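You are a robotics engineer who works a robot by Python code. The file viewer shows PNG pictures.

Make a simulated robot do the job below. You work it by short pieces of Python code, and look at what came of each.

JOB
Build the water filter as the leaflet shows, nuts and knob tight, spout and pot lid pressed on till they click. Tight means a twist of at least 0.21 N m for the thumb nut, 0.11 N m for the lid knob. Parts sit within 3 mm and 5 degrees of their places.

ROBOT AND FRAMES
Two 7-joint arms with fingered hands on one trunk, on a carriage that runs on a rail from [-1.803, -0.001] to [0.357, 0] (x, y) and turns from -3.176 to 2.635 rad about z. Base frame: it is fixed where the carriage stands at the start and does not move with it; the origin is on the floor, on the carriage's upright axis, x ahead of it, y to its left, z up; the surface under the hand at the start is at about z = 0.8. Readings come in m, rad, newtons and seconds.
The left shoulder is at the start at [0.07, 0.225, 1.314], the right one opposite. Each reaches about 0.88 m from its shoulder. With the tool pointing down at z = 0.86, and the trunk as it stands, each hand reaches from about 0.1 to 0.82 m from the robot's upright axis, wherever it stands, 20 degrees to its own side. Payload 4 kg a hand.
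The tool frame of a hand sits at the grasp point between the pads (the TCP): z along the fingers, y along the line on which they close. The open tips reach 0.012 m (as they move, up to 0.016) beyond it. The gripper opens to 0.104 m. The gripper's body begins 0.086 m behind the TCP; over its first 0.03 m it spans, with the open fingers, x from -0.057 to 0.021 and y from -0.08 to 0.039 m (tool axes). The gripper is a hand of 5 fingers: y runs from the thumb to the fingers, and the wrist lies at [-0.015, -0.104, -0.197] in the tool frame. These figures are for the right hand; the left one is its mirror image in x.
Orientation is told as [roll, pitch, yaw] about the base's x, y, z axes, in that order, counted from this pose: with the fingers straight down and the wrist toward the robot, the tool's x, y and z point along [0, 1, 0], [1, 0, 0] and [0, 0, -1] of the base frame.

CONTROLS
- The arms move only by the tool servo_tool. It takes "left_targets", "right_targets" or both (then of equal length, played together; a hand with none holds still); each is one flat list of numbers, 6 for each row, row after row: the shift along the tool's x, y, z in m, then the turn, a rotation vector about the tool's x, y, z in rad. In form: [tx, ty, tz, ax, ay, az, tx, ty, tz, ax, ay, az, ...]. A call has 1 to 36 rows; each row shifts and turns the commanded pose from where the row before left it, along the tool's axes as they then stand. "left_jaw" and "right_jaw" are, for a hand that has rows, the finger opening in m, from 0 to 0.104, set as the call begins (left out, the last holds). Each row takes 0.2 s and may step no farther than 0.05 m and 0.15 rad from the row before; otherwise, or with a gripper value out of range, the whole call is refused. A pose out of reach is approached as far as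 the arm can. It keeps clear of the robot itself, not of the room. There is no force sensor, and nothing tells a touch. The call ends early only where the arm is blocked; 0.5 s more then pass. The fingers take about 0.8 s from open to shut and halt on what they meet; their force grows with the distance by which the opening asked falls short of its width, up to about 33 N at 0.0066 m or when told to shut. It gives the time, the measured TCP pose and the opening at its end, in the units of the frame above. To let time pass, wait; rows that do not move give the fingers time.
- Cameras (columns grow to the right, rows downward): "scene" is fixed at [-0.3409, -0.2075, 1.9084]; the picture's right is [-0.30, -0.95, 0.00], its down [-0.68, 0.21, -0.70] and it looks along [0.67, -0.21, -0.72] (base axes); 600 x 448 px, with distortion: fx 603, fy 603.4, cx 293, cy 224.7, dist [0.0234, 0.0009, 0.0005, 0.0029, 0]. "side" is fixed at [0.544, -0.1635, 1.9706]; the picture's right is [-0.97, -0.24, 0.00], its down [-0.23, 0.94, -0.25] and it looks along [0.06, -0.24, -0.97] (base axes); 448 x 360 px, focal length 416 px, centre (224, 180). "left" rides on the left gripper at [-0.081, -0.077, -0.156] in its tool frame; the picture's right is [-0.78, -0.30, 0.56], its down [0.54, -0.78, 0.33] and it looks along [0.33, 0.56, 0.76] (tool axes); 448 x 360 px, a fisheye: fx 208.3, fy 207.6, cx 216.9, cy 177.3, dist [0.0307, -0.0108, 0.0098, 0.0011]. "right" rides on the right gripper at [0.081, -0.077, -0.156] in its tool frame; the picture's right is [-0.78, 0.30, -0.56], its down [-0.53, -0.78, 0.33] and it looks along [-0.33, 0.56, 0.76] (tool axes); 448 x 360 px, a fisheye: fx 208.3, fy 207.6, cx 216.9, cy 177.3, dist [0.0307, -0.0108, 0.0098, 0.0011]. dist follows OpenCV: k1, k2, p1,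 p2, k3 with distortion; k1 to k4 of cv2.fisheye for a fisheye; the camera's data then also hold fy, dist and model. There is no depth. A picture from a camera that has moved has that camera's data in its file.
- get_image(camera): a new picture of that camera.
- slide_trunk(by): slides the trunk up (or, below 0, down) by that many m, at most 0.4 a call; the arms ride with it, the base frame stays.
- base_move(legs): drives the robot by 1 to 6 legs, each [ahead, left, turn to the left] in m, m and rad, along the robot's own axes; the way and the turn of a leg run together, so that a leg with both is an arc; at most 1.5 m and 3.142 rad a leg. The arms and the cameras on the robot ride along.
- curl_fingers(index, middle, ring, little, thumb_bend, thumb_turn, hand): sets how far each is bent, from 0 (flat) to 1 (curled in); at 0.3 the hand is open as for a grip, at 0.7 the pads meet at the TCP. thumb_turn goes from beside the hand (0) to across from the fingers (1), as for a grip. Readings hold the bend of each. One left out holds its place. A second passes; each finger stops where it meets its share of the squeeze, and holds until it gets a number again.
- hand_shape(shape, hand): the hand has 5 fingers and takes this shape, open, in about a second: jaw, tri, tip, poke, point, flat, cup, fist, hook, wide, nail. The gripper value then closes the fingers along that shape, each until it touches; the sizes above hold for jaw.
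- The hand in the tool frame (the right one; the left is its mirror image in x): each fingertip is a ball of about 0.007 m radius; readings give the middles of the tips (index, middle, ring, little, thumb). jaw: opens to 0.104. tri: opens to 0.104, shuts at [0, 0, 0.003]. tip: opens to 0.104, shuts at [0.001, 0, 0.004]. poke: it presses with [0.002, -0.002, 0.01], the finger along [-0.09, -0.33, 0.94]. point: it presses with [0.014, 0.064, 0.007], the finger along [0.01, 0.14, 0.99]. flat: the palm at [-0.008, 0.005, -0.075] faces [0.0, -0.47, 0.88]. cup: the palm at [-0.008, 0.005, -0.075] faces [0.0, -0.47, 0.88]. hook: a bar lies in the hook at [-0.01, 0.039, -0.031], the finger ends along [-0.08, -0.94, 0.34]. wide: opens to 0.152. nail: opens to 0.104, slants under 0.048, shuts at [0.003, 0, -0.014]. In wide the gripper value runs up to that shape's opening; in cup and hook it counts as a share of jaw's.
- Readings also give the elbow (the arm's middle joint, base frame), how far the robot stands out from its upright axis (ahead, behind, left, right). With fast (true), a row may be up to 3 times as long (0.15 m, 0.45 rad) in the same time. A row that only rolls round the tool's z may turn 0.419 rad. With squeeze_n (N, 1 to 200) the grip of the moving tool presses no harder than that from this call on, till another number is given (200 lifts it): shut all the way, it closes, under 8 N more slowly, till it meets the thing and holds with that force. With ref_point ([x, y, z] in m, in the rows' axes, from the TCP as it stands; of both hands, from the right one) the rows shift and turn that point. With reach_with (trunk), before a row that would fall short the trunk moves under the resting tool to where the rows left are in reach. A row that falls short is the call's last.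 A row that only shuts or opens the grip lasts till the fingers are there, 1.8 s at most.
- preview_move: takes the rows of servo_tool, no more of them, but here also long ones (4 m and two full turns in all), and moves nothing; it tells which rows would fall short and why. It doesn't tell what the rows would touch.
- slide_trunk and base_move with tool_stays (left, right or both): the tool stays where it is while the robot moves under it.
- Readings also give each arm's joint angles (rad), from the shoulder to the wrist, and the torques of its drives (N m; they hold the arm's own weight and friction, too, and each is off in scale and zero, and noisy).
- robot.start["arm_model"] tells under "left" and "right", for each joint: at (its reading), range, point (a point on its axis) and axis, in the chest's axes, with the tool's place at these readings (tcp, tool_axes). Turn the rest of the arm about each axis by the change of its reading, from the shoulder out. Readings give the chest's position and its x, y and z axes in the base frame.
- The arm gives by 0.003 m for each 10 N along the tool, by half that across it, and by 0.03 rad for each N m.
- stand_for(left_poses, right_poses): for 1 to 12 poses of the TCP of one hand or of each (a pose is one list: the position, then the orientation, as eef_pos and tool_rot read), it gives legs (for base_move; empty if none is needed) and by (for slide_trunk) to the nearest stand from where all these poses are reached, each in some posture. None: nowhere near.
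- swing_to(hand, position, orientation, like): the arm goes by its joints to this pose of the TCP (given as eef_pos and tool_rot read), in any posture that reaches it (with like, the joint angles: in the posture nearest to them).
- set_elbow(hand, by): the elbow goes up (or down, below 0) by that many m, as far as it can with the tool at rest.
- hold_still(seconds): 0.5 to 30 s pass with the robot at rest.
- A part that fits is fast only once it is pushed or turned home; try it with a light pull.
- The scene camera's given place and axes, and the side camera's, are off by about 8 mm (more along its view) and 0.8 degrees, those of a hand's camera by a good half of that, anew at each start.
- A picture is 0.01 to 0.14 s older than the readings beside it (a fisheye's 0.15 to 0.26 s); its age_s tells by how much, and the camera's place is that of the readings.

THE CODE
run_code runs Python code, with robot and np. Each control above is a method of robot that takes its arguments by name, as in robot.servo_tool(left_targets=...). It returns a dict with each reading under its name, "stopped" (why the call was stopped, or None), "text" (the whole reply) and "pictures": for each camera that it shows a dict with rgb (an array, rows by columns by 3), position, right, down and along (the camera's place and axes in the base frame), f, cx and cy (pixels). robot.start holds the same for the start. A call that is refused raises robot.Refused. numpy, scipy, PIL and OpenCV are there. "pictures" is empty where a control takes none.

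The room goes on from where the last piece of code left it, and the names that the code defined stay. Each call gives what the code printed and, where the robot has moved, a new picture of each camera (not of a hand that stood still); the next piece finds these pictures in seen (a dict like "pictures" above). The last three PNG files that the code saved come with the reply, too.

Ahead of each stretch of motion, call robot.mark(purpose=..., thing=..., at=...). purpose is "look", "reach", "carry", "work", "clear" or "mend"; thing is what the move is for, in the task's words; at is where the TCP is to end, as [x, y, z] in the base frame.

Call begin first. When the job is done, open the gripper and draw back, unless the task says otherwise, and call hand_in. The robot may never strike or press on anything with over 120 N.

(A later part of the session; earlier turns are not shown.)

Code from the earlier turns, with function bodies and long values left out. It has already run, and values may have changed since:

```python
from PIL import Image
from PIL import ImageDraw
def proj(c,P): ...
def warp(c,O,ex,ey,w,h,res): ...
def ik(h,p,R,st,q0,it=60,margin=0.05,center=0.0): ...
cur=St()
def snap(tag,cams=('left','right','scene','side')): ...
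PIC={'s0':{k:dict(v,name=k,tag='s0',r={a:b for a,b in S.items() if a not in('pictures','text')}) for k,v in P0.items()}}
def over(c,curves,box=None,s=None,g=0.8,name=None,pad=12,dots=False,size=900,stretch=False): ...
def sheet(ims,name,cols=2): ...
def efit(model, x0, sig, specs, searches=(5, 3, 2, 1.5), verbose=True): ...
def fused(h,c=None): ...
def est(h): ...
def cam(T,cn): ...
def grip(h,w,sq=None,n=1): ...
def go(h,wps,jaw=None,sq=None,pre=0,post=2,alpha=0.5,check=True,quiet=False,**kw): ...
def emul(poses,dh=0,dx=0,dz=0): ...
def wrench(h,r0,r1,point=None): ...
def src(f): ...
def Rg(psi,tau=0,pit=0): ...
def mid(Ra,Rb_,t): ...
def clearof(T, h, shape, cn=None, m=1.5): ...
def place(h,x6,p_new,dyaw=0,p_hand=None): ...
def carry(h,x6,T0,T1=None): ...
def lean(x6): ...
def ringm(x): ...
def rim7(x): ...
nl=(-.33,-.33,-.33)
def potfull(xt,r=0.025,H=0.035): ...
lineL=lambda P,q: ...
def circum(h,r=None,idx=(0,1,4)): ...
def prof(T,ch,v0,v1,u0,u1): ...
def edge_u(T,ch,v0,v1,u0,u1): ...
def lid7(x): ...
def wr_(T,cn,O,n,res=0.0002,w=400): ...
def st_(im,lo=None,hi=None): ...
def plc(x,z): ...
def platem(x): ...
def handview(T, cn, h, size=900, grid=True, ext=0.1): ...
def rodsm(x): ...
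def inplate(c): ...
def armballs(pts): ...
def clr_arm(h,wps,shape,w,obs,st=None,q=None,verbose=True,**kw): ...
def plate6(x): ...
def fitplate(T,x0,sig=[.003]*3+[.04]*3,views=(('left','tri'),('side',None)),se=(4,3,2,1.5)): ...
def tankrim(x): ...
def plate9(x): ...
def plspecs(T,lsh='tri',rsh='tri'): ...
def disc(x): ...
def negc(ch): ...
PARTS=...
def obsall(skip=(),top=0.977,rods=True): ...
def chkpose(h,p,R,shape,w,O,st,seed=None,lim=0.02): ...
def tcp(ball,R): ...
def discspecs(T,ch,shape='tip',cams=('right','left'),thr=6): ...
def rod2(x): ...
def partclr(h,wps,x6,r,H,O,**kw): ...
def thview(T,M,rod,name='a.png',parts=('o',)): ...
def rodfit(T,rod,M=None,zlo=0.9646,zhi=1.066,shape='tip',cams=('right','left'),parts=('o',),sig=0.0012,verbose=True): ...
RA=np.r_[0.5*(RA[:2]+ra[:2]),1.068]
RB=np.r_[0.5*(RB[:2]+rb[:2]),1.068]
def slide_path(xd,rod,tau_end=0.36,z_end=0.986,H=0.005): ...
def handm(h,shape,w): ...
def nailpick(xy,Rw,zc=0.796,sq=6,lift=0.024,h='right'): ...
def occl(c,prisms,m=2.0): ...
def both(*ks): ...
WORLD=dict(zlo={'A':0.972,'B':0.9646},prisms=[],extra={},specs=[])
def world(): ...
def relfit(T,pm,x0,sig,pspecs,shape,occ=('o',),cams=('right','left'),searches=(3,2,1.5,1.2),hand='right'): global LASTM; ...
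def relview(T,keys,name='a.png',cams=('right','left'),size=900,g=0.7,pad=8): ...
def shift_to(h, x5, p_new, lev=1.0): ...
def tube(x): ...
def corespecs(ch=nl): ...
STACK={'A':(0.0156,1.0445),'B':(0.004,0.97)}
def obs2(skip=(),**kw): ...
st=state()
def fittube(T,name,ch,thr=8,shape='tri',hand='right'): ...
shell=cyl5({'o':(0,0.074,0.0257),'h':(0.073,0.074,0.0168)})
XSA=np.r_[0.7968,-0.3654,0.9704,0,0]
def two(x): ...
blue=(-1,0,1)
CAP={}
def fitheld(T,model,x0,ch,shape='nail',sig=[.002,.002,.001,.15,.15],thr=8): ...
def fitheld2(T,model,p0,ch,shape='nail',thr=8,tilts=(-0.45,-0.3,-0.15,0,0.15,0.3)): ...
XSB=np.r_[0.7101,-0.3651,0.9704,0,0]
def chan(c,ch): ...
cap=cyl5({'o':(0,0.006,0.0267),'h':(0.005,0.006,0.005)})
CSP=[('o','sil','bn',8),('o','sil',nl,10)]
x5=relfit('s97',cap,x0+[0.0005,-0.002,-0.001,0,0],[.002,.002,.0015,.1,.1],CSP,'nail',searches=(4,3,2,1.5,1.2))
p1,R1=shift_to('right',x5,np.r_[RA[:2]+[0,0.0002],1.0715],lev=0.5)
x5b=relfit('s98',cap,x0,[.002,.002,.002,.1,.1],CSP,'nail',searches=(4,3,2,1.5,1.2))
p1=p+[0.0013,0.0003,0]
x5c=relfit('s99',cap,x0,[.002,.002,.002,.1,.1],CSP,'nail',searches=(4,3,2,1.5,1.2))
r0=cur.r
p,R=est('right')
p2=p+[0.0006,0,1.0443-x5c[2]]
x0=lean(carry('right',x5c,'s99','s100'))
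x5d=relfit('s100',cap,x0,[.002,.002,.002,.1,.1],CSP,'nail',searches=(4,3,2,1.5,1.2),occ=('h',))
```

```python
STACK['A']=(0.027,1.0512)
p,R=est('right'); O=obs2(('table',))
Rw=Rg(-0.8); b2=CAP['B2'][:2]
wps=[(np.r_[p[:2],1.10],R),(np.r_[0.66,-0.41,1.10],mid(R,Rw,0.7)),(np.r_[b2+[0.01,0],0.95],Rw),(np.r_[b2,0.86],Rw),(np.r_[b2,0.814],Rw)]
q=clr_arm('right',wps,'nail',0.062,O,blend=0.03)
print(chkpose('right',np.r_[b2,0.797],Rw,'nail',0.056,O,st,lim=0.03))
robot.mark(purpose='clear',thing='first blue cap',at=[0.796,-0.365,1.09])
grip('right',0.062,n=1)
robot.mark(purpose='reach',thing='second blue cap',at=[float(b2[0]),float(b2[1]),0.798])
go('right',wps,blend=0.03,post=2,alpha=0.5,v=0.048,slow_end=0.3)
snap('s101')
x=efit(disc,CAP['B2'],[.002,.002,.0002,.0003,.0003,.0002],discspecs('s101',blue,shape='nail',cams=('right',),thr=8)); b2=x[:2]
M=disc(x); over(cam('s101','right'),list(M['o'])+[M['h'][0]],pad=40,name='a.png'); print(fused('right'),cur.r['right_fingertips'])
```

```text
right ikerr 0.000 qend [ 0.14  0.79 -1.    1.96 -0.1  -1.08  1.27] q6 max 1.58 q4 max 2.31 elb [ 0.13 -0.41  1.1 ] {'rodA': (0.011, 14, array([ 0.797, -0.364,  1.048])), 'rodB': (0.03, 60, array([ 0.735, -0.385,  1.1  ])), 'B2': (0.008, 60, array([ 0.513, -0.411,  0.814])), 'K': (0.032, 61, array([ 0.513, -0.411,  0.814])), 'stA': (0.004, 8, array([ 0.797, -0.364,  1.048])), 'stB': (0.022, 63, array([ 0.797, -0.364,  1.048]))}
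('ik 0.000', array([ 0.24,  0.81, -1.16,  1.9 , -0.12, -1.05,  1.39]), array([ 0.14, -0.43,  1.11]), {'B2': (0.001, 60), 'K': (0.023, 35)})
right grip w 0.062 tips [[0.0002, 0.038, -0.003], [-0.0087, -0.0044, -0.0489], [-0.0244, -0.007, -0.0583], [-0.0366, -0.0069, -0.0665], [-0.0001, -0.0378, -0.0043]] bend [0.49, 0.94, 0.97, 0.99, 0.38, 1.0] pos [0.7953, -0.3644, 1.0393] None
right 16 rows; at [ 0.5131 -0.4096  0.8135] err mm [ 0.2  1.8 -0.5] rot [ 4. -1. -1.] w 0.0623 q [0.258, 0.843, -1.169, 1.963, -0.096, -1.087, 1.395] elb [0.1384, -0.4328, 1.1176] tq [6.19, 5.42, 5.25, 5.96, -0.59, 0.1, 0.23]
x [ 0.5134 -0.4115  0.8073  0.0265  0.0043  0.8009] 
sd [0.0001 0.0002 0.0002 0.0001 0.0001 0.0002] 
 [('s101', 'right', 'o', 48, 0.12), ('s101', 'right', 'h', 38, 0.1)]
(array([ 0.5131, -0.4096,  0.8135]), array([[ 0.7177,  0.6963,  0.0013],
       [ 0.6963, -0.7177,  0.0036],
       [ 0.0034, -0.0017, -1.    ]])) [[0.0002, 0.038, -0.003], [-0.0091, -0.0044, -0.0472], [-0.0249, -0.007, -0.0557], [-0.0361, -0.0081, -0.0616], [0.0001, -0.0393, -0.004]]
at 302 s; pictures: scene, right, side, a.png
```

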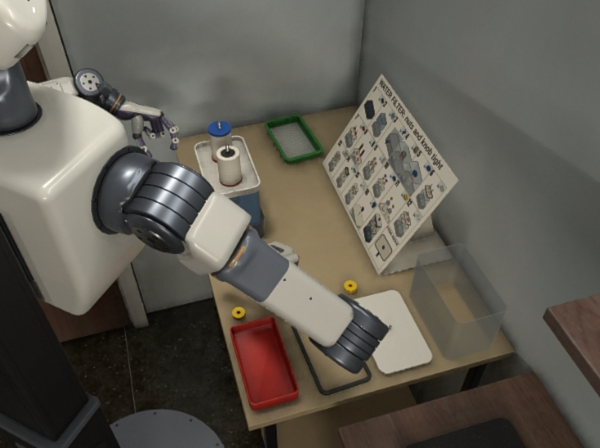

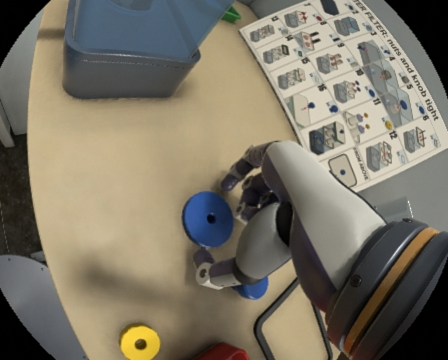

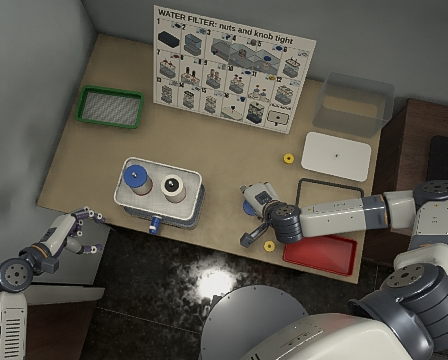

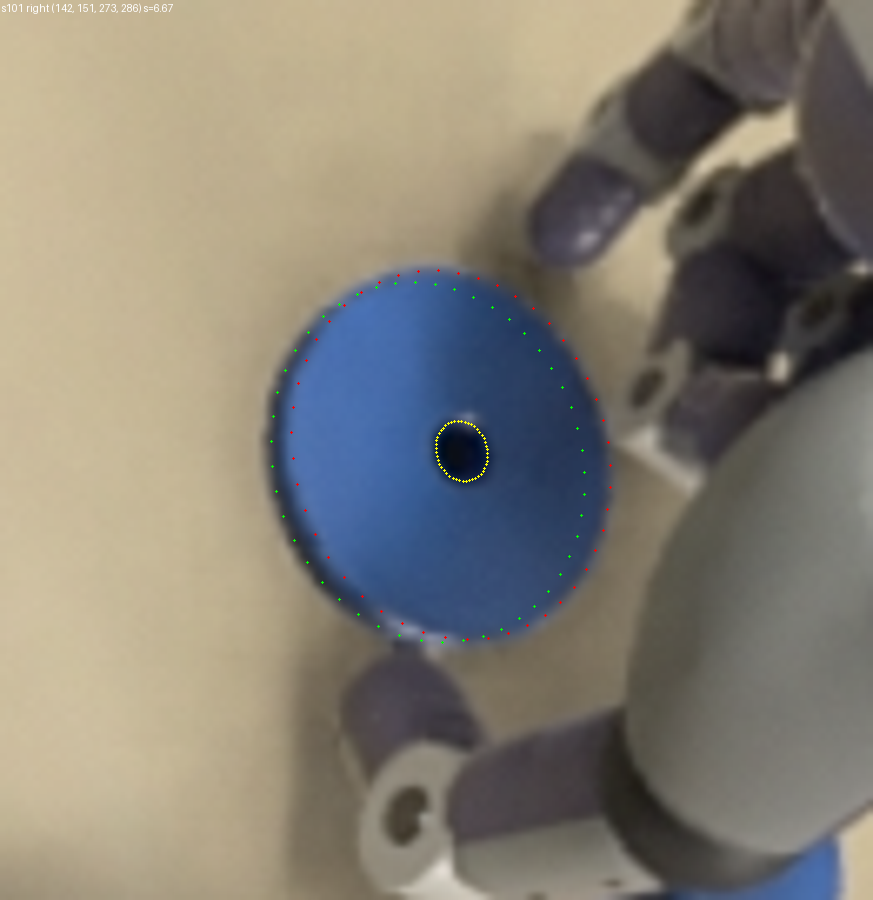

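```python
c=cam('s101','right'); kh=clearof('s101','right','nail',m=2)
x=efit(disc,x,[.002,.002,.0002,.0003,.0003,.0002],[(c,'o','sil','bn',8,kh),(c,'o','sil',nl,8,kh)]); b2=x[:2]
go('right',[(np.r_[b2,0.808],Rw)],jaw=0.055,v=0.004,post=0,alpha=0.5)
print(cur.r['right_fingertips'])
pm,Rm=nailpick(b2,Rw,zc=0.7965,sq=6)
robot.mark(purpose='carry',thing='second blue cap',at=[0.710,-0.365,1.041])
p,R=est('right')
go('right',[(p+[0,0,0.024],R)],v=0.008,acc=1,post=2,alpha=0)
snap('s102',('right',))
pm,Rm=fused('right'); c=cam('s102','right'); kh=clearof('s102','right','nail',m=2)
xh=efit(cap,np.r_[pm[:2],pm[2]+0.0045,0,0],[.002,.002,.001,.08,.08],[(c,'o','sil','bn',8,kh),(c,'o','sil',nl,8,kh)])
M=cap(xh); over(c,list(M['o'])+[M['h'][0]],pad=25,name='a.png'); print(pm,cur.r['right_fingertips'])
```

```text
x [ 0.5135 -0.4108  0.8073  0.0267  0.0043  0.8009] 
sd [0.0001 0.0002 0.0002 0.0001 0.0003 0.0002] 
 [('s101', 'right', 'o', 46, 0.21), ('s101', 'right', 'o', 39, 0.22)]
right 3 rows; at [ 0.5126 -0.4106  0.8083] err mm [-0.9  0.2  0.3] rot [ 3. -1. -1.] w 0.0573 q [0.253, 0.838, -1.169, 1.946, -0.101, -1.075, 1.398] elb [0.1406, -0.437, 1.1162] tq [6.04, 4.94, 5.05, 5.65, -0.62, 0.17, 0.18]
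[[0.0, 0.0304, -0.0064], [-0.0086, -0.004, -0.0498], [-0.0249, -0.0077, -0.0584], [-0.0361, -0.0076, -0.0643], [-0.0003, -0.0322, -0.0069]]
right 5 rows; at [ 0.5133 -0.4106  0.7993] err mm [-0.5  0.5  2.8] rot [ 1. -2. -1.] w 0.0546 q [0.248, 0.82, -1.169, 1.911, -0.115, -1.052, 1.401] elb [0.1411, -0.4308, 1.1088] tq [4.8, 4.16, 4.01, 4.18, -0.2, 0.13, 0.14]
[ 1.62 -0.01 -5.82 -0.01  0.14 -0.04]
right grip w 0.0503 tips [[0.0007, 0.0315, -0.0137], [-0.0082, -0.0038, -0.0531], [-0.024, -0.0069, -0.0601], [-0.0361, -0.0085, -0.0671], [-0.0004, -0.0318, -0.012]] bend [0.6, 0.97, 0.99, 1.0, 0.38, 1.0] pos [0.513, -0.4122, 0.7958] None
right 5 rows; at [ 0.5133 -0.4111  0.8207] err mm [-0.5  0.   0.2] rot [-6.  1. -2.] w 0.0504 q [0.253, 0.846, -1.154, 1.983, -0.089, -1.107, 1.379] elb [0.1369, -0.4386, 1.1157] tq [6.5, 4.58, 5.19, 5.48, -0.62, 0.25, 0.21]
x [ 0.5134 -0.4113  0.8251  0.0094 -0.0209] 
sd [0.0002 0.0008 0.0009 0.0297 0.0332] 
 [('s102', 'right', 'o', 23, 0.31), ('s102', 'right', 'o', 11, 0.19)]
[ 0.5133 -0.4111  0.8207] [[0.0007, 0.0315, -0.0137], [-0.0088, -0.0031, -0.0591], [-0.0246, -0.0049, -0.0651], [-0.037, -0.0047, -0.0708], [-0.0004, -0.0318, -0.012]]
at 307 s; pictures: scene, right, side, a.png
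```

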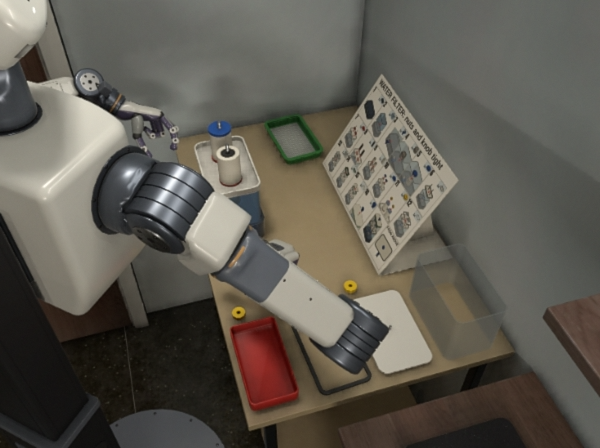

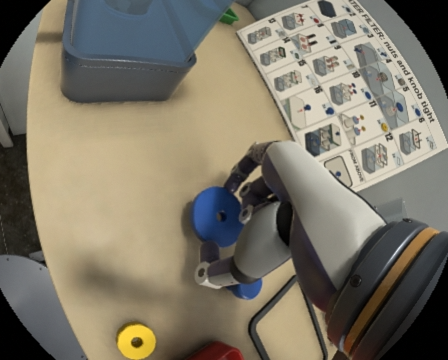

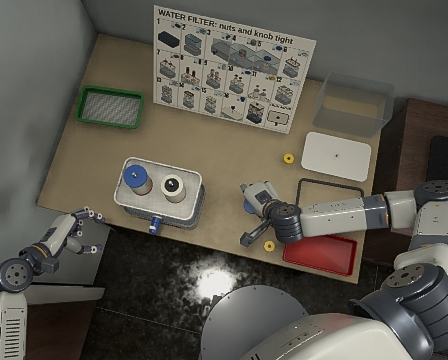

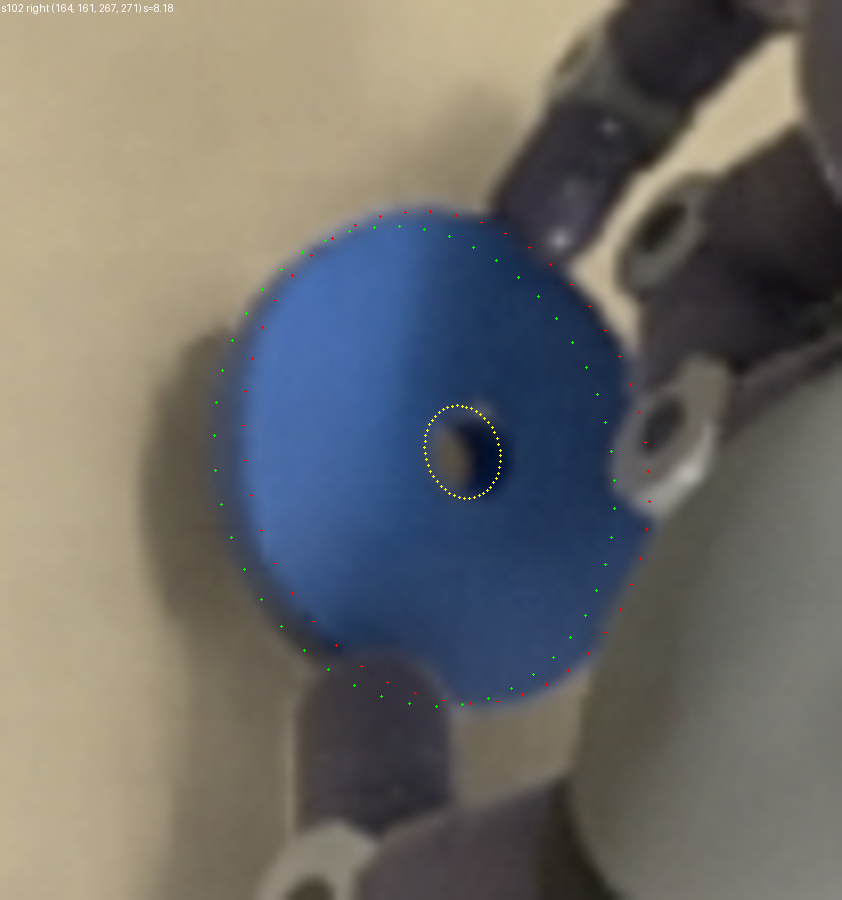

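```python
del PARTS['B2']
xh[3:]=0
p,R=est('right'); O=obs2(('table',))
pB,RB_=place('right',np.r_[xh,0],np.r_[RB[:2],1.075],dyaw=0.2)
wps=[(p+[0,0,0.06],R),(np.r_[0.56,-0.40,1.03],R),(np.r_[0.62,-0.385,1.10],mid(R,RB_,0.6)),(pB+[-0.025,-0.005,0.02],RB_),(pB,RB_)]
q=clr_arm('right',wps,'nail',0.05,O,blend=0.03)
partclr('right',wps,xh,0.0267,0.006,O,blend=0.03)
go('right',wps,blend=0.03,v=0.04,post=3,alpha=0.5,slow_end=0.25)
snap('s103')
XKA=np.r_[RA[:2],1.0448,0,0]
WORLD['prisms']=[shell(XSA)['o'],shell(XSB)['o'],cap(XKA)['o']]
WORLD['extra']={'hB':shell(XSB)['h'],'kA':cap(XKA)['o']}; WORLD['specs']=[('hB','top',nl,10),('kA','sil','bn',10)]
x0=lean(carry('right',xh,'s102','s103')); print(x0)
x5=relfit('s103',cap,x0,[.002,.002,.0015,.1,.1],CSP,'nail',searches=(4,3,2,1.5,1.2))
print('off mm',np.round(1000*(x5[:3]-np.r_[RB[:2],1.068]),1))
relview('s103',['o','h','rodB','hB'],pad=15,g=0.7)
```

```text
right ikerr 0.000 qend [ 1.14  0.48 -1.35  2.01  0.6  -1.56  1.26] q6 max 1.77 q4 max 2.37 elb [ 0.36 -0.51  1.22] {'rodB': (0.024, 8, array([ 0.702, -0.366,  1.077])), 'K': (0.036, 62, array([ 0.514, -0.411,  0.83 ])), 'stB': (0.032, 8, array([ 0.71 , -0.365,  1.071]))}
part {'rodB': (0.019, array([ 0.698, -0.367,  1.08 ])), 'K': (0.029, array([ 0.514, -0.411,  0.825]))}
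right 16 rows; at [ 0.7101 -0.3649  1.0713] err mm [ 0.2 -0.1  0.7] rot [-1.  2. -1.] w 0.0505 q [0.885, 0.398, -1.061, 2.023, 0.447, -1.698, 1.031] elb [0.3626, -0.4689, 1.1496] tq [13.49, -0.58, 6.95, 3.97, -0.63, 0.5, 0.22]
[ 0.7103 -0.3652  1.0757 -0.0015  0.0023]
s103 part [ 0.7094 -0.3644  1.0756 -0.0153  0.0167] cam d [ 0.   0.6  1.2  0.7 -0.5  1.4 -0.1  1.1  0.6  0.3 -0.4 -0.6]
off mm [-0.6  0.6  7.6]
at 310 s; pictures: scene, right, side, a.png
```

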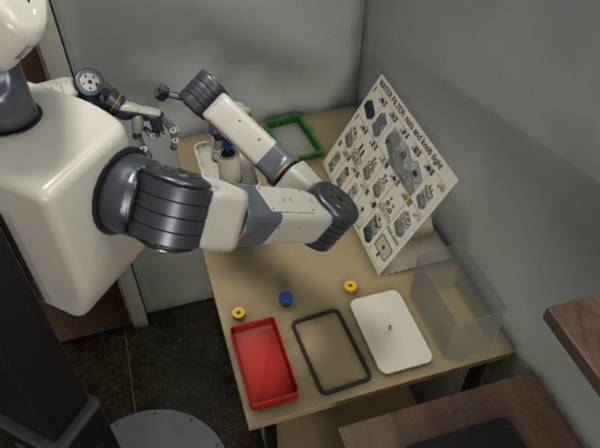

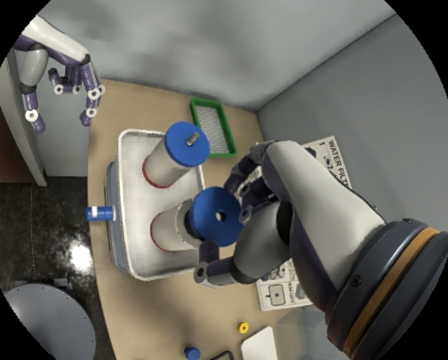

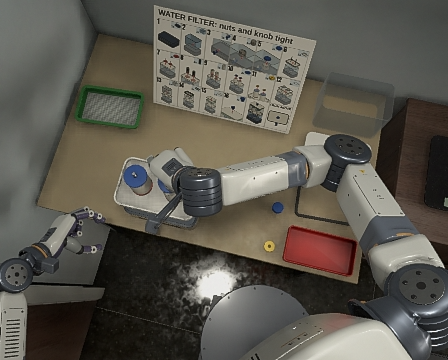

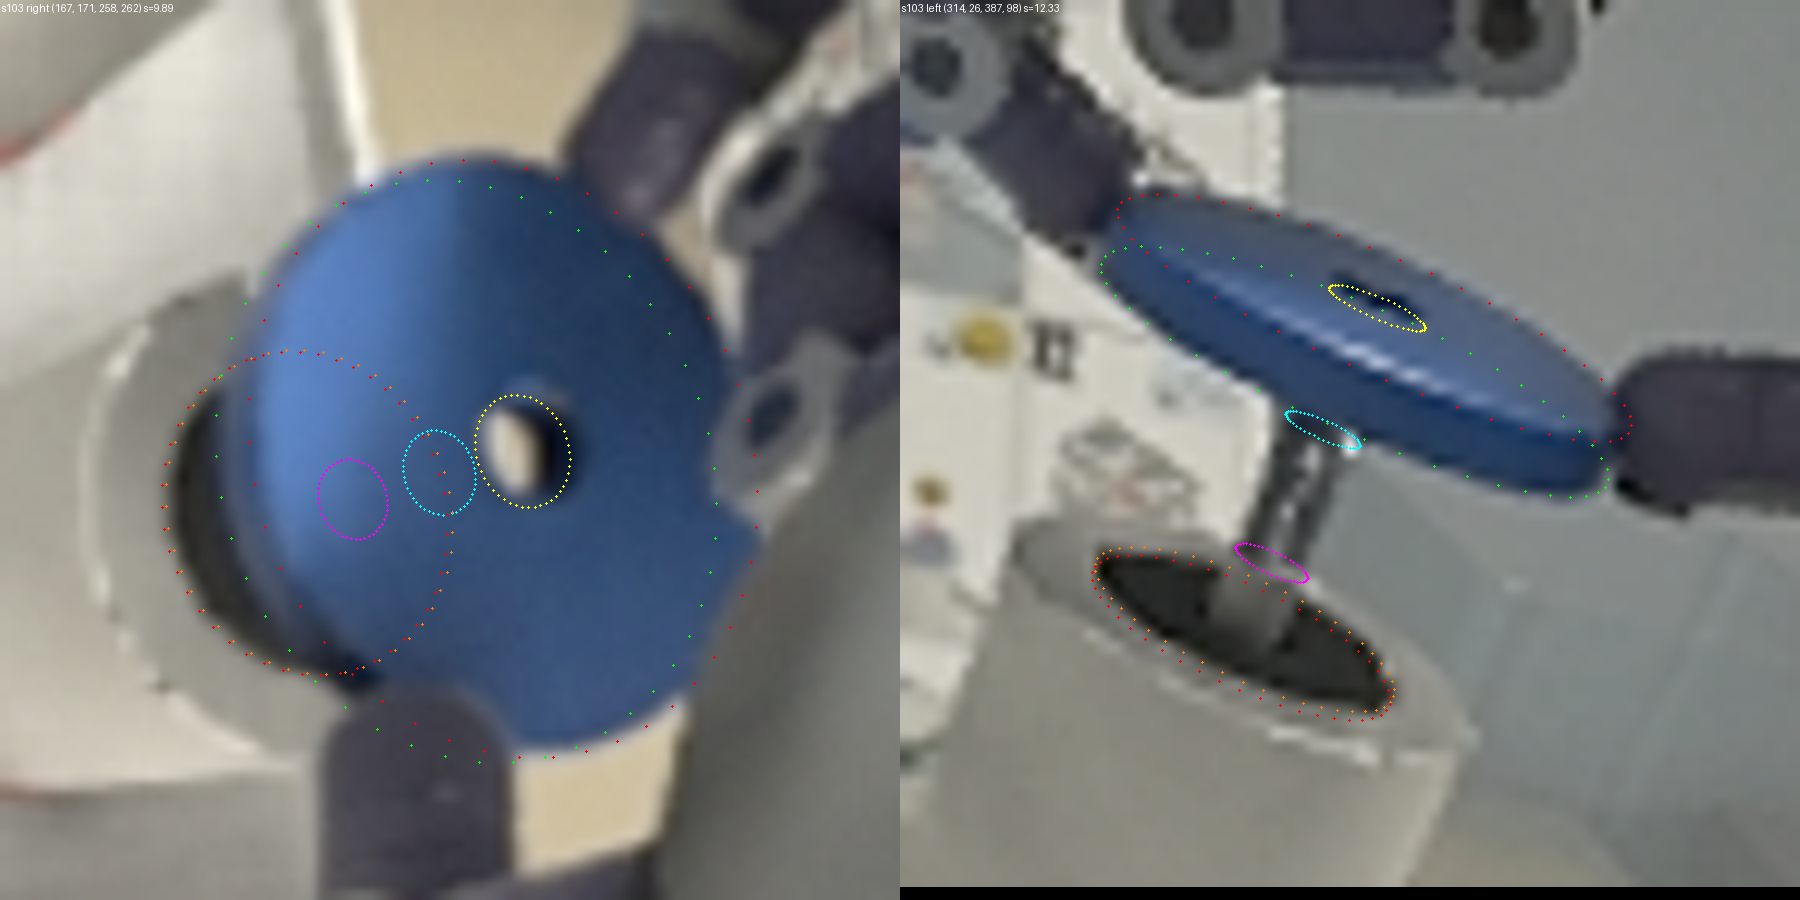

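```python
r0=cur.r
p,R=est('right'); p1=p+[0.0009,-0.0002,-0.005]
go('right',[(p1,R),(p1+[0,0,-0.0075],R)],v=0.0025,acc=1,blend=0,post=2,alpha=0)
print(wrench('right',r0,cur.r))
snap('s104',('left','right'))
x0=lean(carry('right',x5,'s103','s104')); print(x0)
x5b=relfit('s104',cap,x0,[.002,.002,.002,.1,.1],CSP,'nail',searches=(4,3,2,1.5,1.2))
print('off mm',np.round(1000*(x5b[:3]-np.r_[RB[:2],1.068]),1))
relview('s104',['o','h','rodB','hB'],pad=15,g=0.7)
```

```text
right 8 rows; at [ 0.7094 -0.3649  1.0575] err mm [-1.5  0.1 -0.9] rot [ 0.  2. -2.] w 0.0505 q [0.862, 0.403, -1.075, 2.012, 0.422, -1.669, 1.033] elb [0.3581, -0.4679, 1.1418] tq [13.49, -1.01, 6.79, 4.24, -0.66, 0.36, 0.21]
[-0.75  0.64  0.51 -0.14  0.   -0.08]
[ 0.7087 -0.3644  1.0618 -0.0145  0.0177]
s104 part [ 0.7098 -0.3658  1.0623 -0.0186  0.0113] cam d [-0.4  1.1  1.   1.6  0.8  0.9 -0.2  1.1  0.4  0.2 -0.7 -0.8]
off mm [-0.2 -0.7 -5.7]
at 312 s; pictures: scene, right, side, a.png
```

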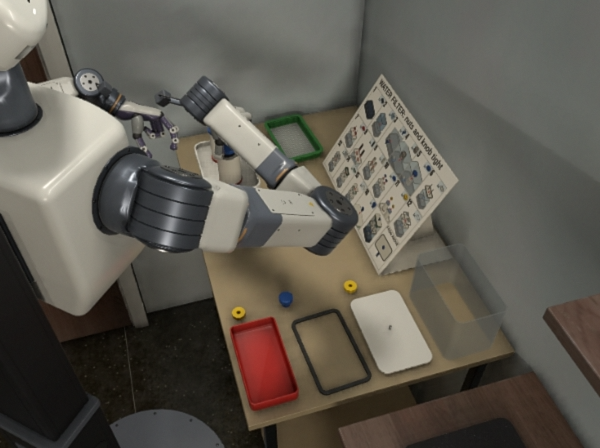

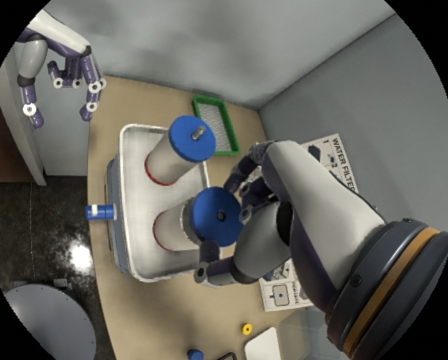

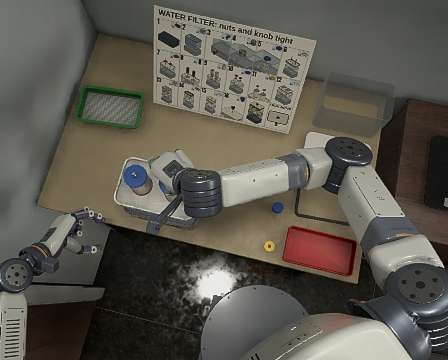

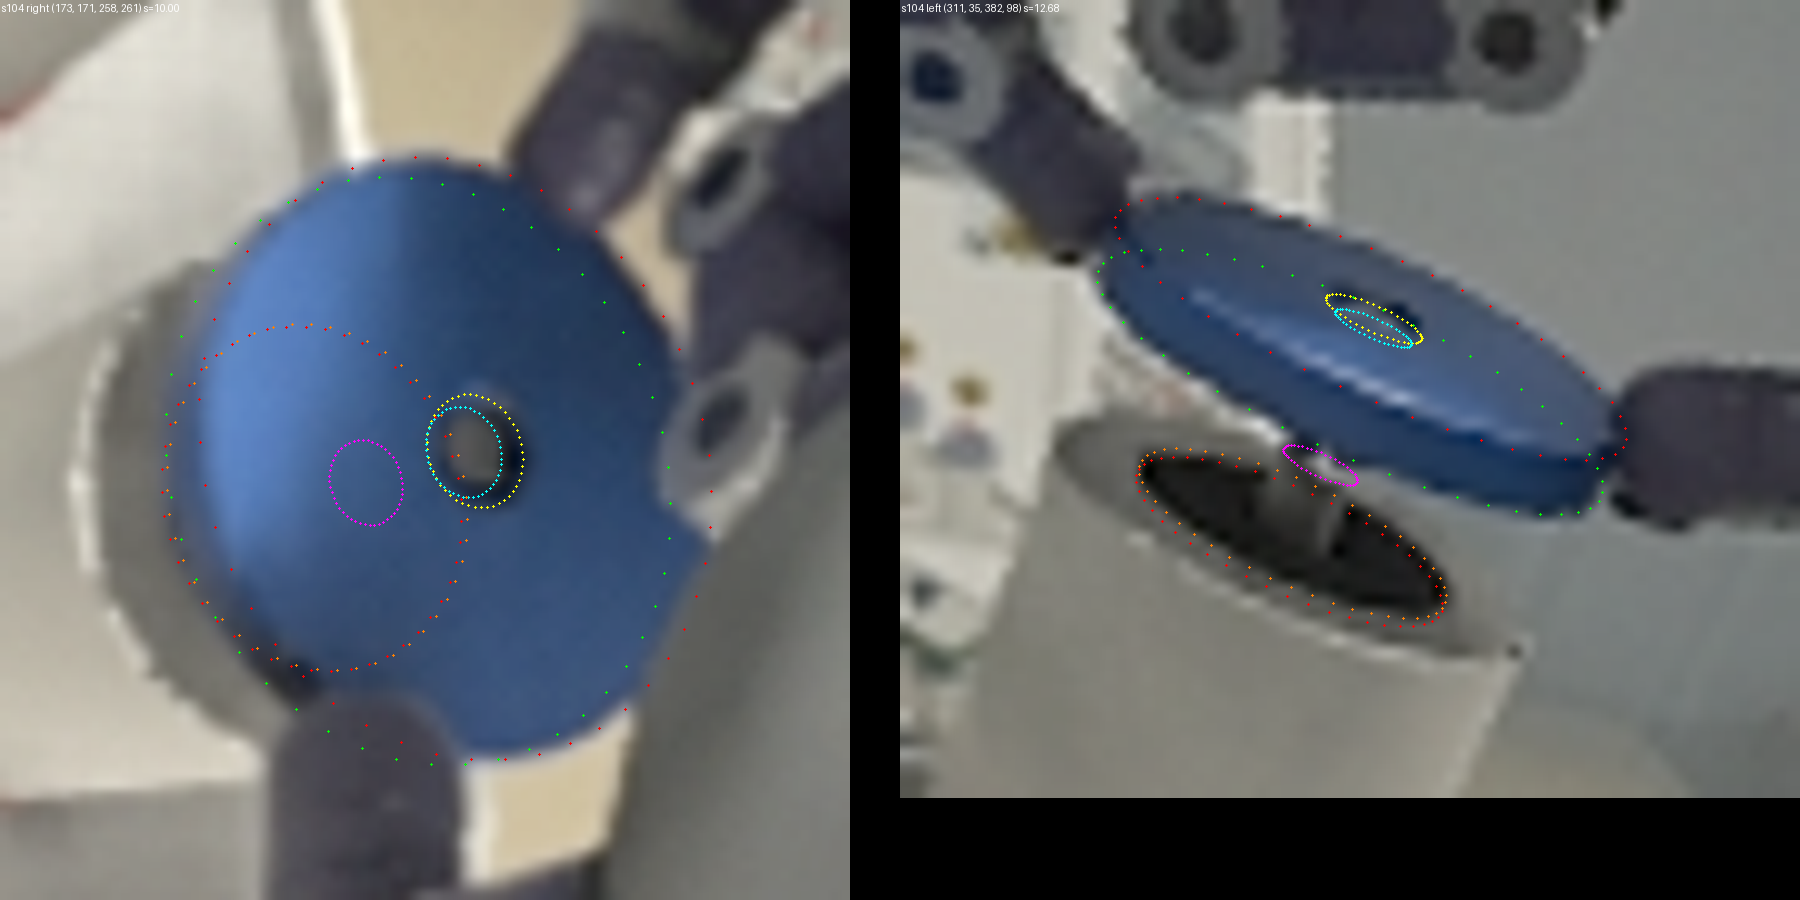

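```python
r0=cur.r
p,R=est('right'); p2=p+[0.0003,0.0003,1.0448-x5b[2]]
go('right',[(p2,R)],v=0.005,blend=0,post=2,alpha=0)
print(wrench('right',r0,cur.r))
snap('s105',('left','right'))
x0=lean(carry('right',x5b,'s104','s105')); print(x0)
WORLD['extra'].pop('hB'); WORLD['specs']=[('kA','sil','bn',10)]
x5d=relfit('s105',cap,x0,[.002,.002,.002,.1,.1],CSP,'nail',searches=(4,3,2,1.5,1.2),occ=('h',))
print('off mm',np.round(1000*(x5d[:3]-np.r_[RB[:2],1.0445]),1))
relview('s105',['o','h','rodB','kA','rodA'],pad=15,g=0.7)
STACK['B']=(0.027,1.0518); STACK['A']=(0.027,1.0518)
ims=[]
for n,xy in (('N1',(0.443,-0.3102)),('N2',(0.4406,-0.5731)),('K',(0.443,-0.419))):
    cand=[]
    for T in PIC:
        for cn in ('left','right'):
            if cn in PIC[T]:
                c=cam(T,cn); P=np.array([[*xy,0.808]]); d=P[0]-c['position']; L=np.linalg.norm(d)
                if d@c['along']/L<0.45: continue
                u,v=proj(c,P)[0]
                if not(15<u<433 and 15<v<345): continue
                v_=chan(c,'yn' if n[0]=='N' else 'bn')[int(v),int(u)]
                if v_>40: cand.append((L,np.degrees(np.arccos(-d[2]/L)),T,cn))
    cand.sort(); print(n,[(round(a,2),round(b),T,cn) for a,b,T,cn in cand[:14]])
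    globals()['cand'+n]=cand
```

```text
right 7 rows; at [ 0.7096 -0.3641  1.0412] err mm [-1.6  0.6  0.3] rot [ 0.  1. -2.] w 0.0505 q [0.834, 0.407, -1.093, 1.997, 0.393, -1.632, 1.037] elb [0.3518, -0.4648, 1.1361] tq [13.45, -0.59, 6.55, 4.05, -0.56, 0.29, 0.19]
[-0.22 -0.21 -0.61  0.05  0.01  0.03]
[ 0.7101 -0.3649  1.046  -0.0185  0.01  ]
s105 part [ 0.7098 -0.3658  1.0456 -0.0137  0.0223] cam d [-0.6  0.9  1.9  1.1  0.8  0.6 -0.   1.1  0.4  0.5 -0.2 -0.4]
off mm [-0.2 -0.8  1.1]
N1 [(np.float64(0.18), 25, 's101', 'right'), (np.float64(0.21), 39, 's66', 'right'), (np.float64(0.21), 38, 's67', 'right'), (np.float64(0.26), 56, 's61', 'right'), (np.float64(0.26), 55, 's60', 'right'), (np.float64(0.27), 52, 's62', 'right'), (np.float64(0.28), 53, 's59', 'right'), (np.float64(0.33), 25, 's36', 'right'), (np.float64(0.33), 25, 's46', 'right'), (np.float64(0.33), 25, 's37', 'right'), (np.float64(0.33), 25, 's43', 'right'), (np.float64(0.33), 25, 's42', 'right'), (np.float64(0.33), 25, 's39', 'right'), (np.float64(0.33), 25, 's35', 'right')]
N2 [(np.float64(0.32), 49, 's88', 'right'), (np.float64(0.34), 45, 's87', 'right'), (np.float64(0.43), 29, 's17', 'right'), (np.float64(0.43), 29, 's19', 'right'), (np.float64(0.43), 29, 's16', 'right'), (np.float64(0.44), 42, 's32', 'left'), (np.float64(0.44), 54, 's23', 'left'), (np.float64(0.49), 31, 's2', 'right'), (np.float64(0.49), 31, 's1', 'right'), (np.float64(0.51), 19, 's1', 'left'), (np.float64(0.51), 64, 's15', 'left'), (np.float64(0.52), 62, 's14', 'left'), (np.float64(0.53), 37, 's0', 'right'), (np.float64(0.53), 46, 's55', 'right')]
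K [(np.float64(0.21), 10, 's78', 'right'), (np.float64(0.25), 9, 's77', 'right'), (np.float64(0.26), 57, 's95', 'right'), (np.float64(0.27), 52, 's96', 'right'), (np.float64(0.28), 52, 's94', 'right'), (np.float64(0.28), 54, 's67', 'right'), (np.float64(0.38), 38, 's36', 'right'), (np.float64(0.38), 38, 's46', 'right'), (np.float64(0.38), 38, 's37', 'right'), (np.float64(0.38), 38, 's43', 'right'), (np.float64(0.38), 38, 's39', 'right'), (np.float64(0.38), 38, 's42', 'right'), (np.float64(0.38), 38, 's40', 'right'), (np.float64(0.38), 38, 's41', 'right')]
at 314 s; pictures: scene, right, side, a.png
```

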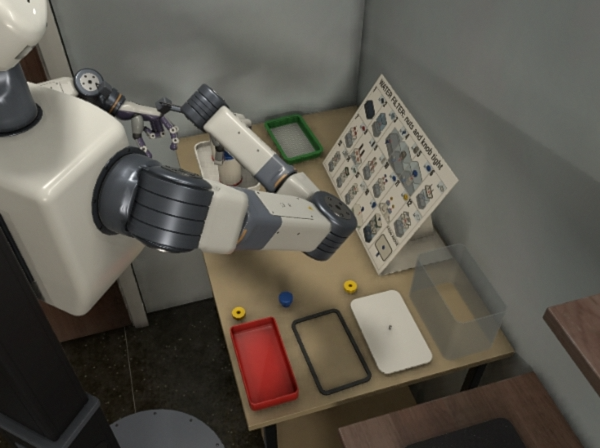

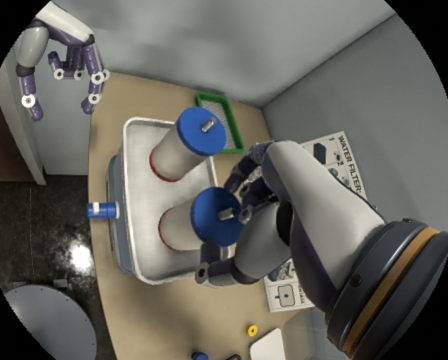

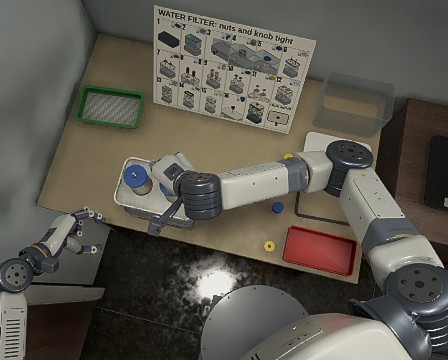

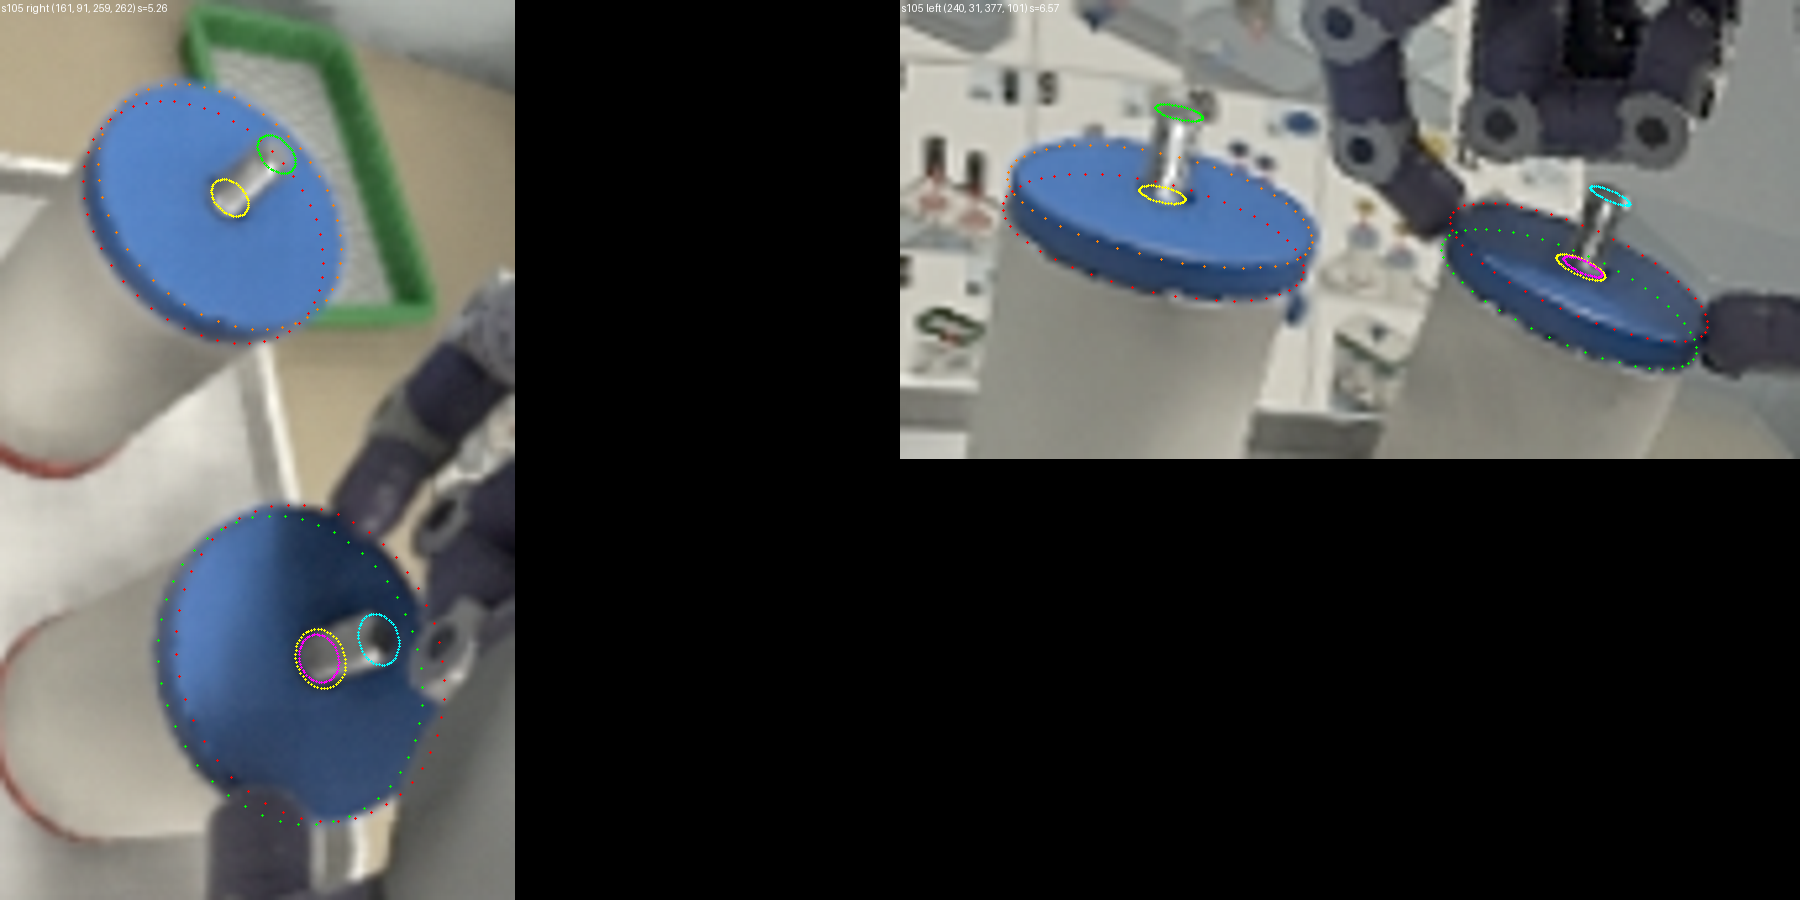

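```python
def zoom(T,cn,P,half=0.03,size=450,g=0.8):
    c=cam(T,cn); P=np.array(P,float); d=P-c['position']; L=np.linalg.norm(d); d/=L
    r=np.cross(d,[0,0,1.]); r/=np.linalg.norm(r); u=np.cross(d,r); res=2*half/size
    im=warp(c,P-half*r-half*u,r,u,size,size,res); im=Image.fromarray((255*(im/255.)**g).astype(np.uint8)); d_=ImageDraw.Draw(im); d_.text((2,2),'%s %s el %.0f'%(T,cn,np.degrees(np.arcsin(-d[2]))),fill=(255,0,0))
    return im
ims=[zoom(T,cn,(0.443,-0.3102,0.808)) for T,cn in (('s101','right'),('s66','right'),('s61','right'),('s62','right'))]
ims+=[zoom(T,cn,(0.4406,-0.5731,0.808)) for T,cn in (('s88','right'),('s87','right'),('s23','left'),('s15','left'))]
ims+=[zoom(T,cn,(0.443,-0.419,0.813)) for T,cn in (('s78','right'),('s95','right'),('s94','right'),('s67','right'))]
sheet(ims,'a.png',cols=4)
```

```text
at 314 s; pictures: a.png
```

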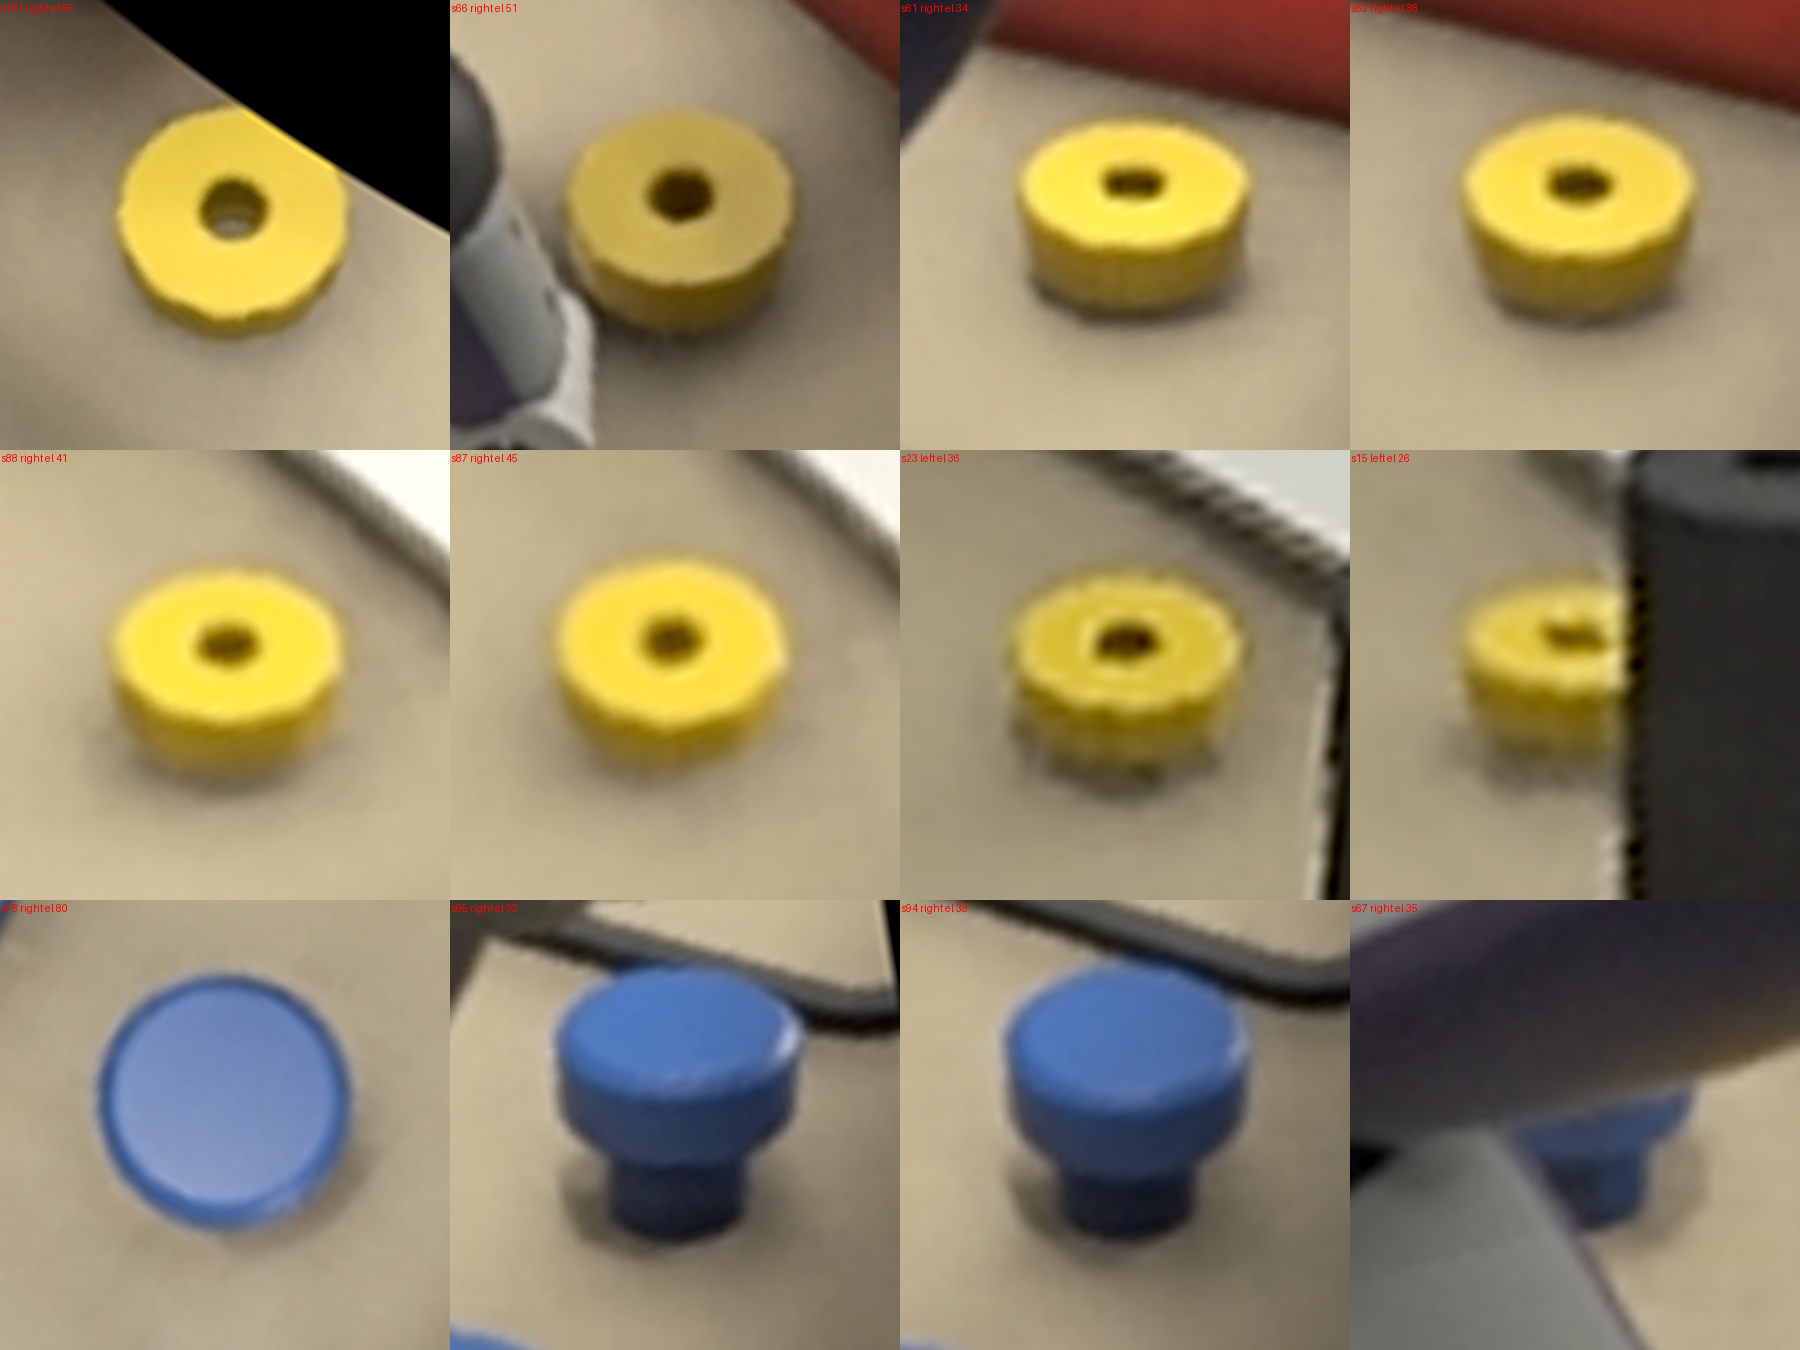

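```python
NUT={}
for n,xy,views in (('N1',(0.443,-0.3102),('s101','s66','s61','s62','s60')),('N2',(0.4406,-0.5731),('s88','s87'))):
    sp=[]
    for T in views:
        c=cam(T,'right'); sp+=[(c,'o','sil','yn',10),(c,'o','top','lum',12),(c,'h','top',nl,10)]
    NUT[n]=efit(disc,[*xy,0.813,0.015,0.0045,0.8008],[.002,.002,.002 if n=='N1' else .0005,.001,.001,.0003],sp)
sheet([over(cam(T,'right'),list(disc(NUT[n])['o'])+[disc(NUT[n])['h'][0]],size=450,pad=6) for n,T in (('N1','s101'),('N1','s66'),('N1','s61'),('N2','s88'))],'a.png',cols=4)
print([j['range'] for j in robot.start['arm_model']['right']['joints']] if 'joints' in robot.start['arm_model']['right'] else robot.start['arm_model']['right'].keys())
print([l for l in cur.r['text'].split('\n') if 'allow' in l])
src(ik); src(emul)
```

```text
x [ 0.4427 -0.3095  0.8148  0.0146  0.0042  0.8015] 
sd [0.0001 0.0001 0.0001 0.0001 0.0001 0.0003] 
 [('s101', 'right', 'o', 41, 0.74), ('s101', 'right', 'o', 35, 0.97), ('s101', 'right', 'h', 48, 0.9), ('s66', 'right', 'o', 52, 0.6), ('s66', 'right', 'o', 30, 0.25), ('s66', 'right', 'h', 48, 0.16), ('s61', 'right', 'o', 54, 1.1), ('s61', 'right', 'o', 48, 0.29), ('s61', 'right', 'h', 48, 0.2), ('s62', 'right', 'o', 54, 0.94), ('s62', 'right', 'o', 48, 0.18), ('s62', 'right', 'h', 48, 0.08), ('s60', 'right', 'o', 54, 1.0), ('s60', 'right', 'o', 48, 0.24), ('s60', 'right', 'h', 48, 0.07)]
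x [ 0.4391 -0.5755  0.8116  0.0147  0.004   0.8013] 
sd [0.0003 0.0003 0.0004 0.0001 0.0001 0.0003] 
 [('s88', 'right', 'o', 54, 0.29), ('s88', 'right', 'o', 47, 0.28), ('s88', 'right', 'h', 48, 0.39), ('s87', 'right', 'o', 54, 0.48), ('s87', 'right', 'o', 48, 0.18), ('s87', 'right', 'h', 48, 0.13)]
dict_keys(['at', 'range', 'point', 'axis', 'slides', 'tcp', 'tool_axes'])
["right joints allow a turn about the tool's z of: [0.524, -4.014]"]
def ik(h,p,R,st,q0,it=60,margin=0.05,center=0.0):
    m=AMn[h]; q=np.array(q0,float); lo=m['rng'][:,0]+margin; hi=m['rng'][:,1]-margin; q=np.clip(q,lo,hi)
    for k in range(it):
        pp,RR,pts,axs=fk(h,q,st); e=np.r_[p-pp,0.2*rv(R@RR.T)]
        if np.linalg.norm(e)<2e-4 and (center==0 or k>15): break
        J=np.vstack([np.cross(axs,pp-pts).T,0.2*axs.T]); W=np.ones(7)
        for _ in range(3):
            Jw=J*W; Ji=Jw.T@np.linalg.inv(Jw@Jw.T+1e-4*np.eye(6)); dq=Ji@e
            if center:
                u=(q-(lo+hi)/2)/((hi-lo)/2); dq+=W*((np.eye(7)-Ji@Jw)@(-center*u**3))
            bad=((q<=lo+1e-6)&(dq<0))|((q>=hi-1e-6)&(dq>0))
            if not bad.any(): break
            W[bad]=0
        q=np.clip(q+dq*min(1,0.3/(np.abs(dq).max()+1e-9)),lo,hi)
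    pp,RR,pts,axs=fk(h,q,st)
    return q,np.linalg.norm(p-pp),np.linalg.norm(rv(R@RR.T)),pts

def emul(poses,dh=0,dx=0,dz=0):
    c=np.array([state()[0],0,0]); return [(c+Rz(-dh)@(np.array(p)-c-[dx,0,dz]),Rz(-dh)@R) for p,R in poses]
at 314 s; pictures: a.png
```

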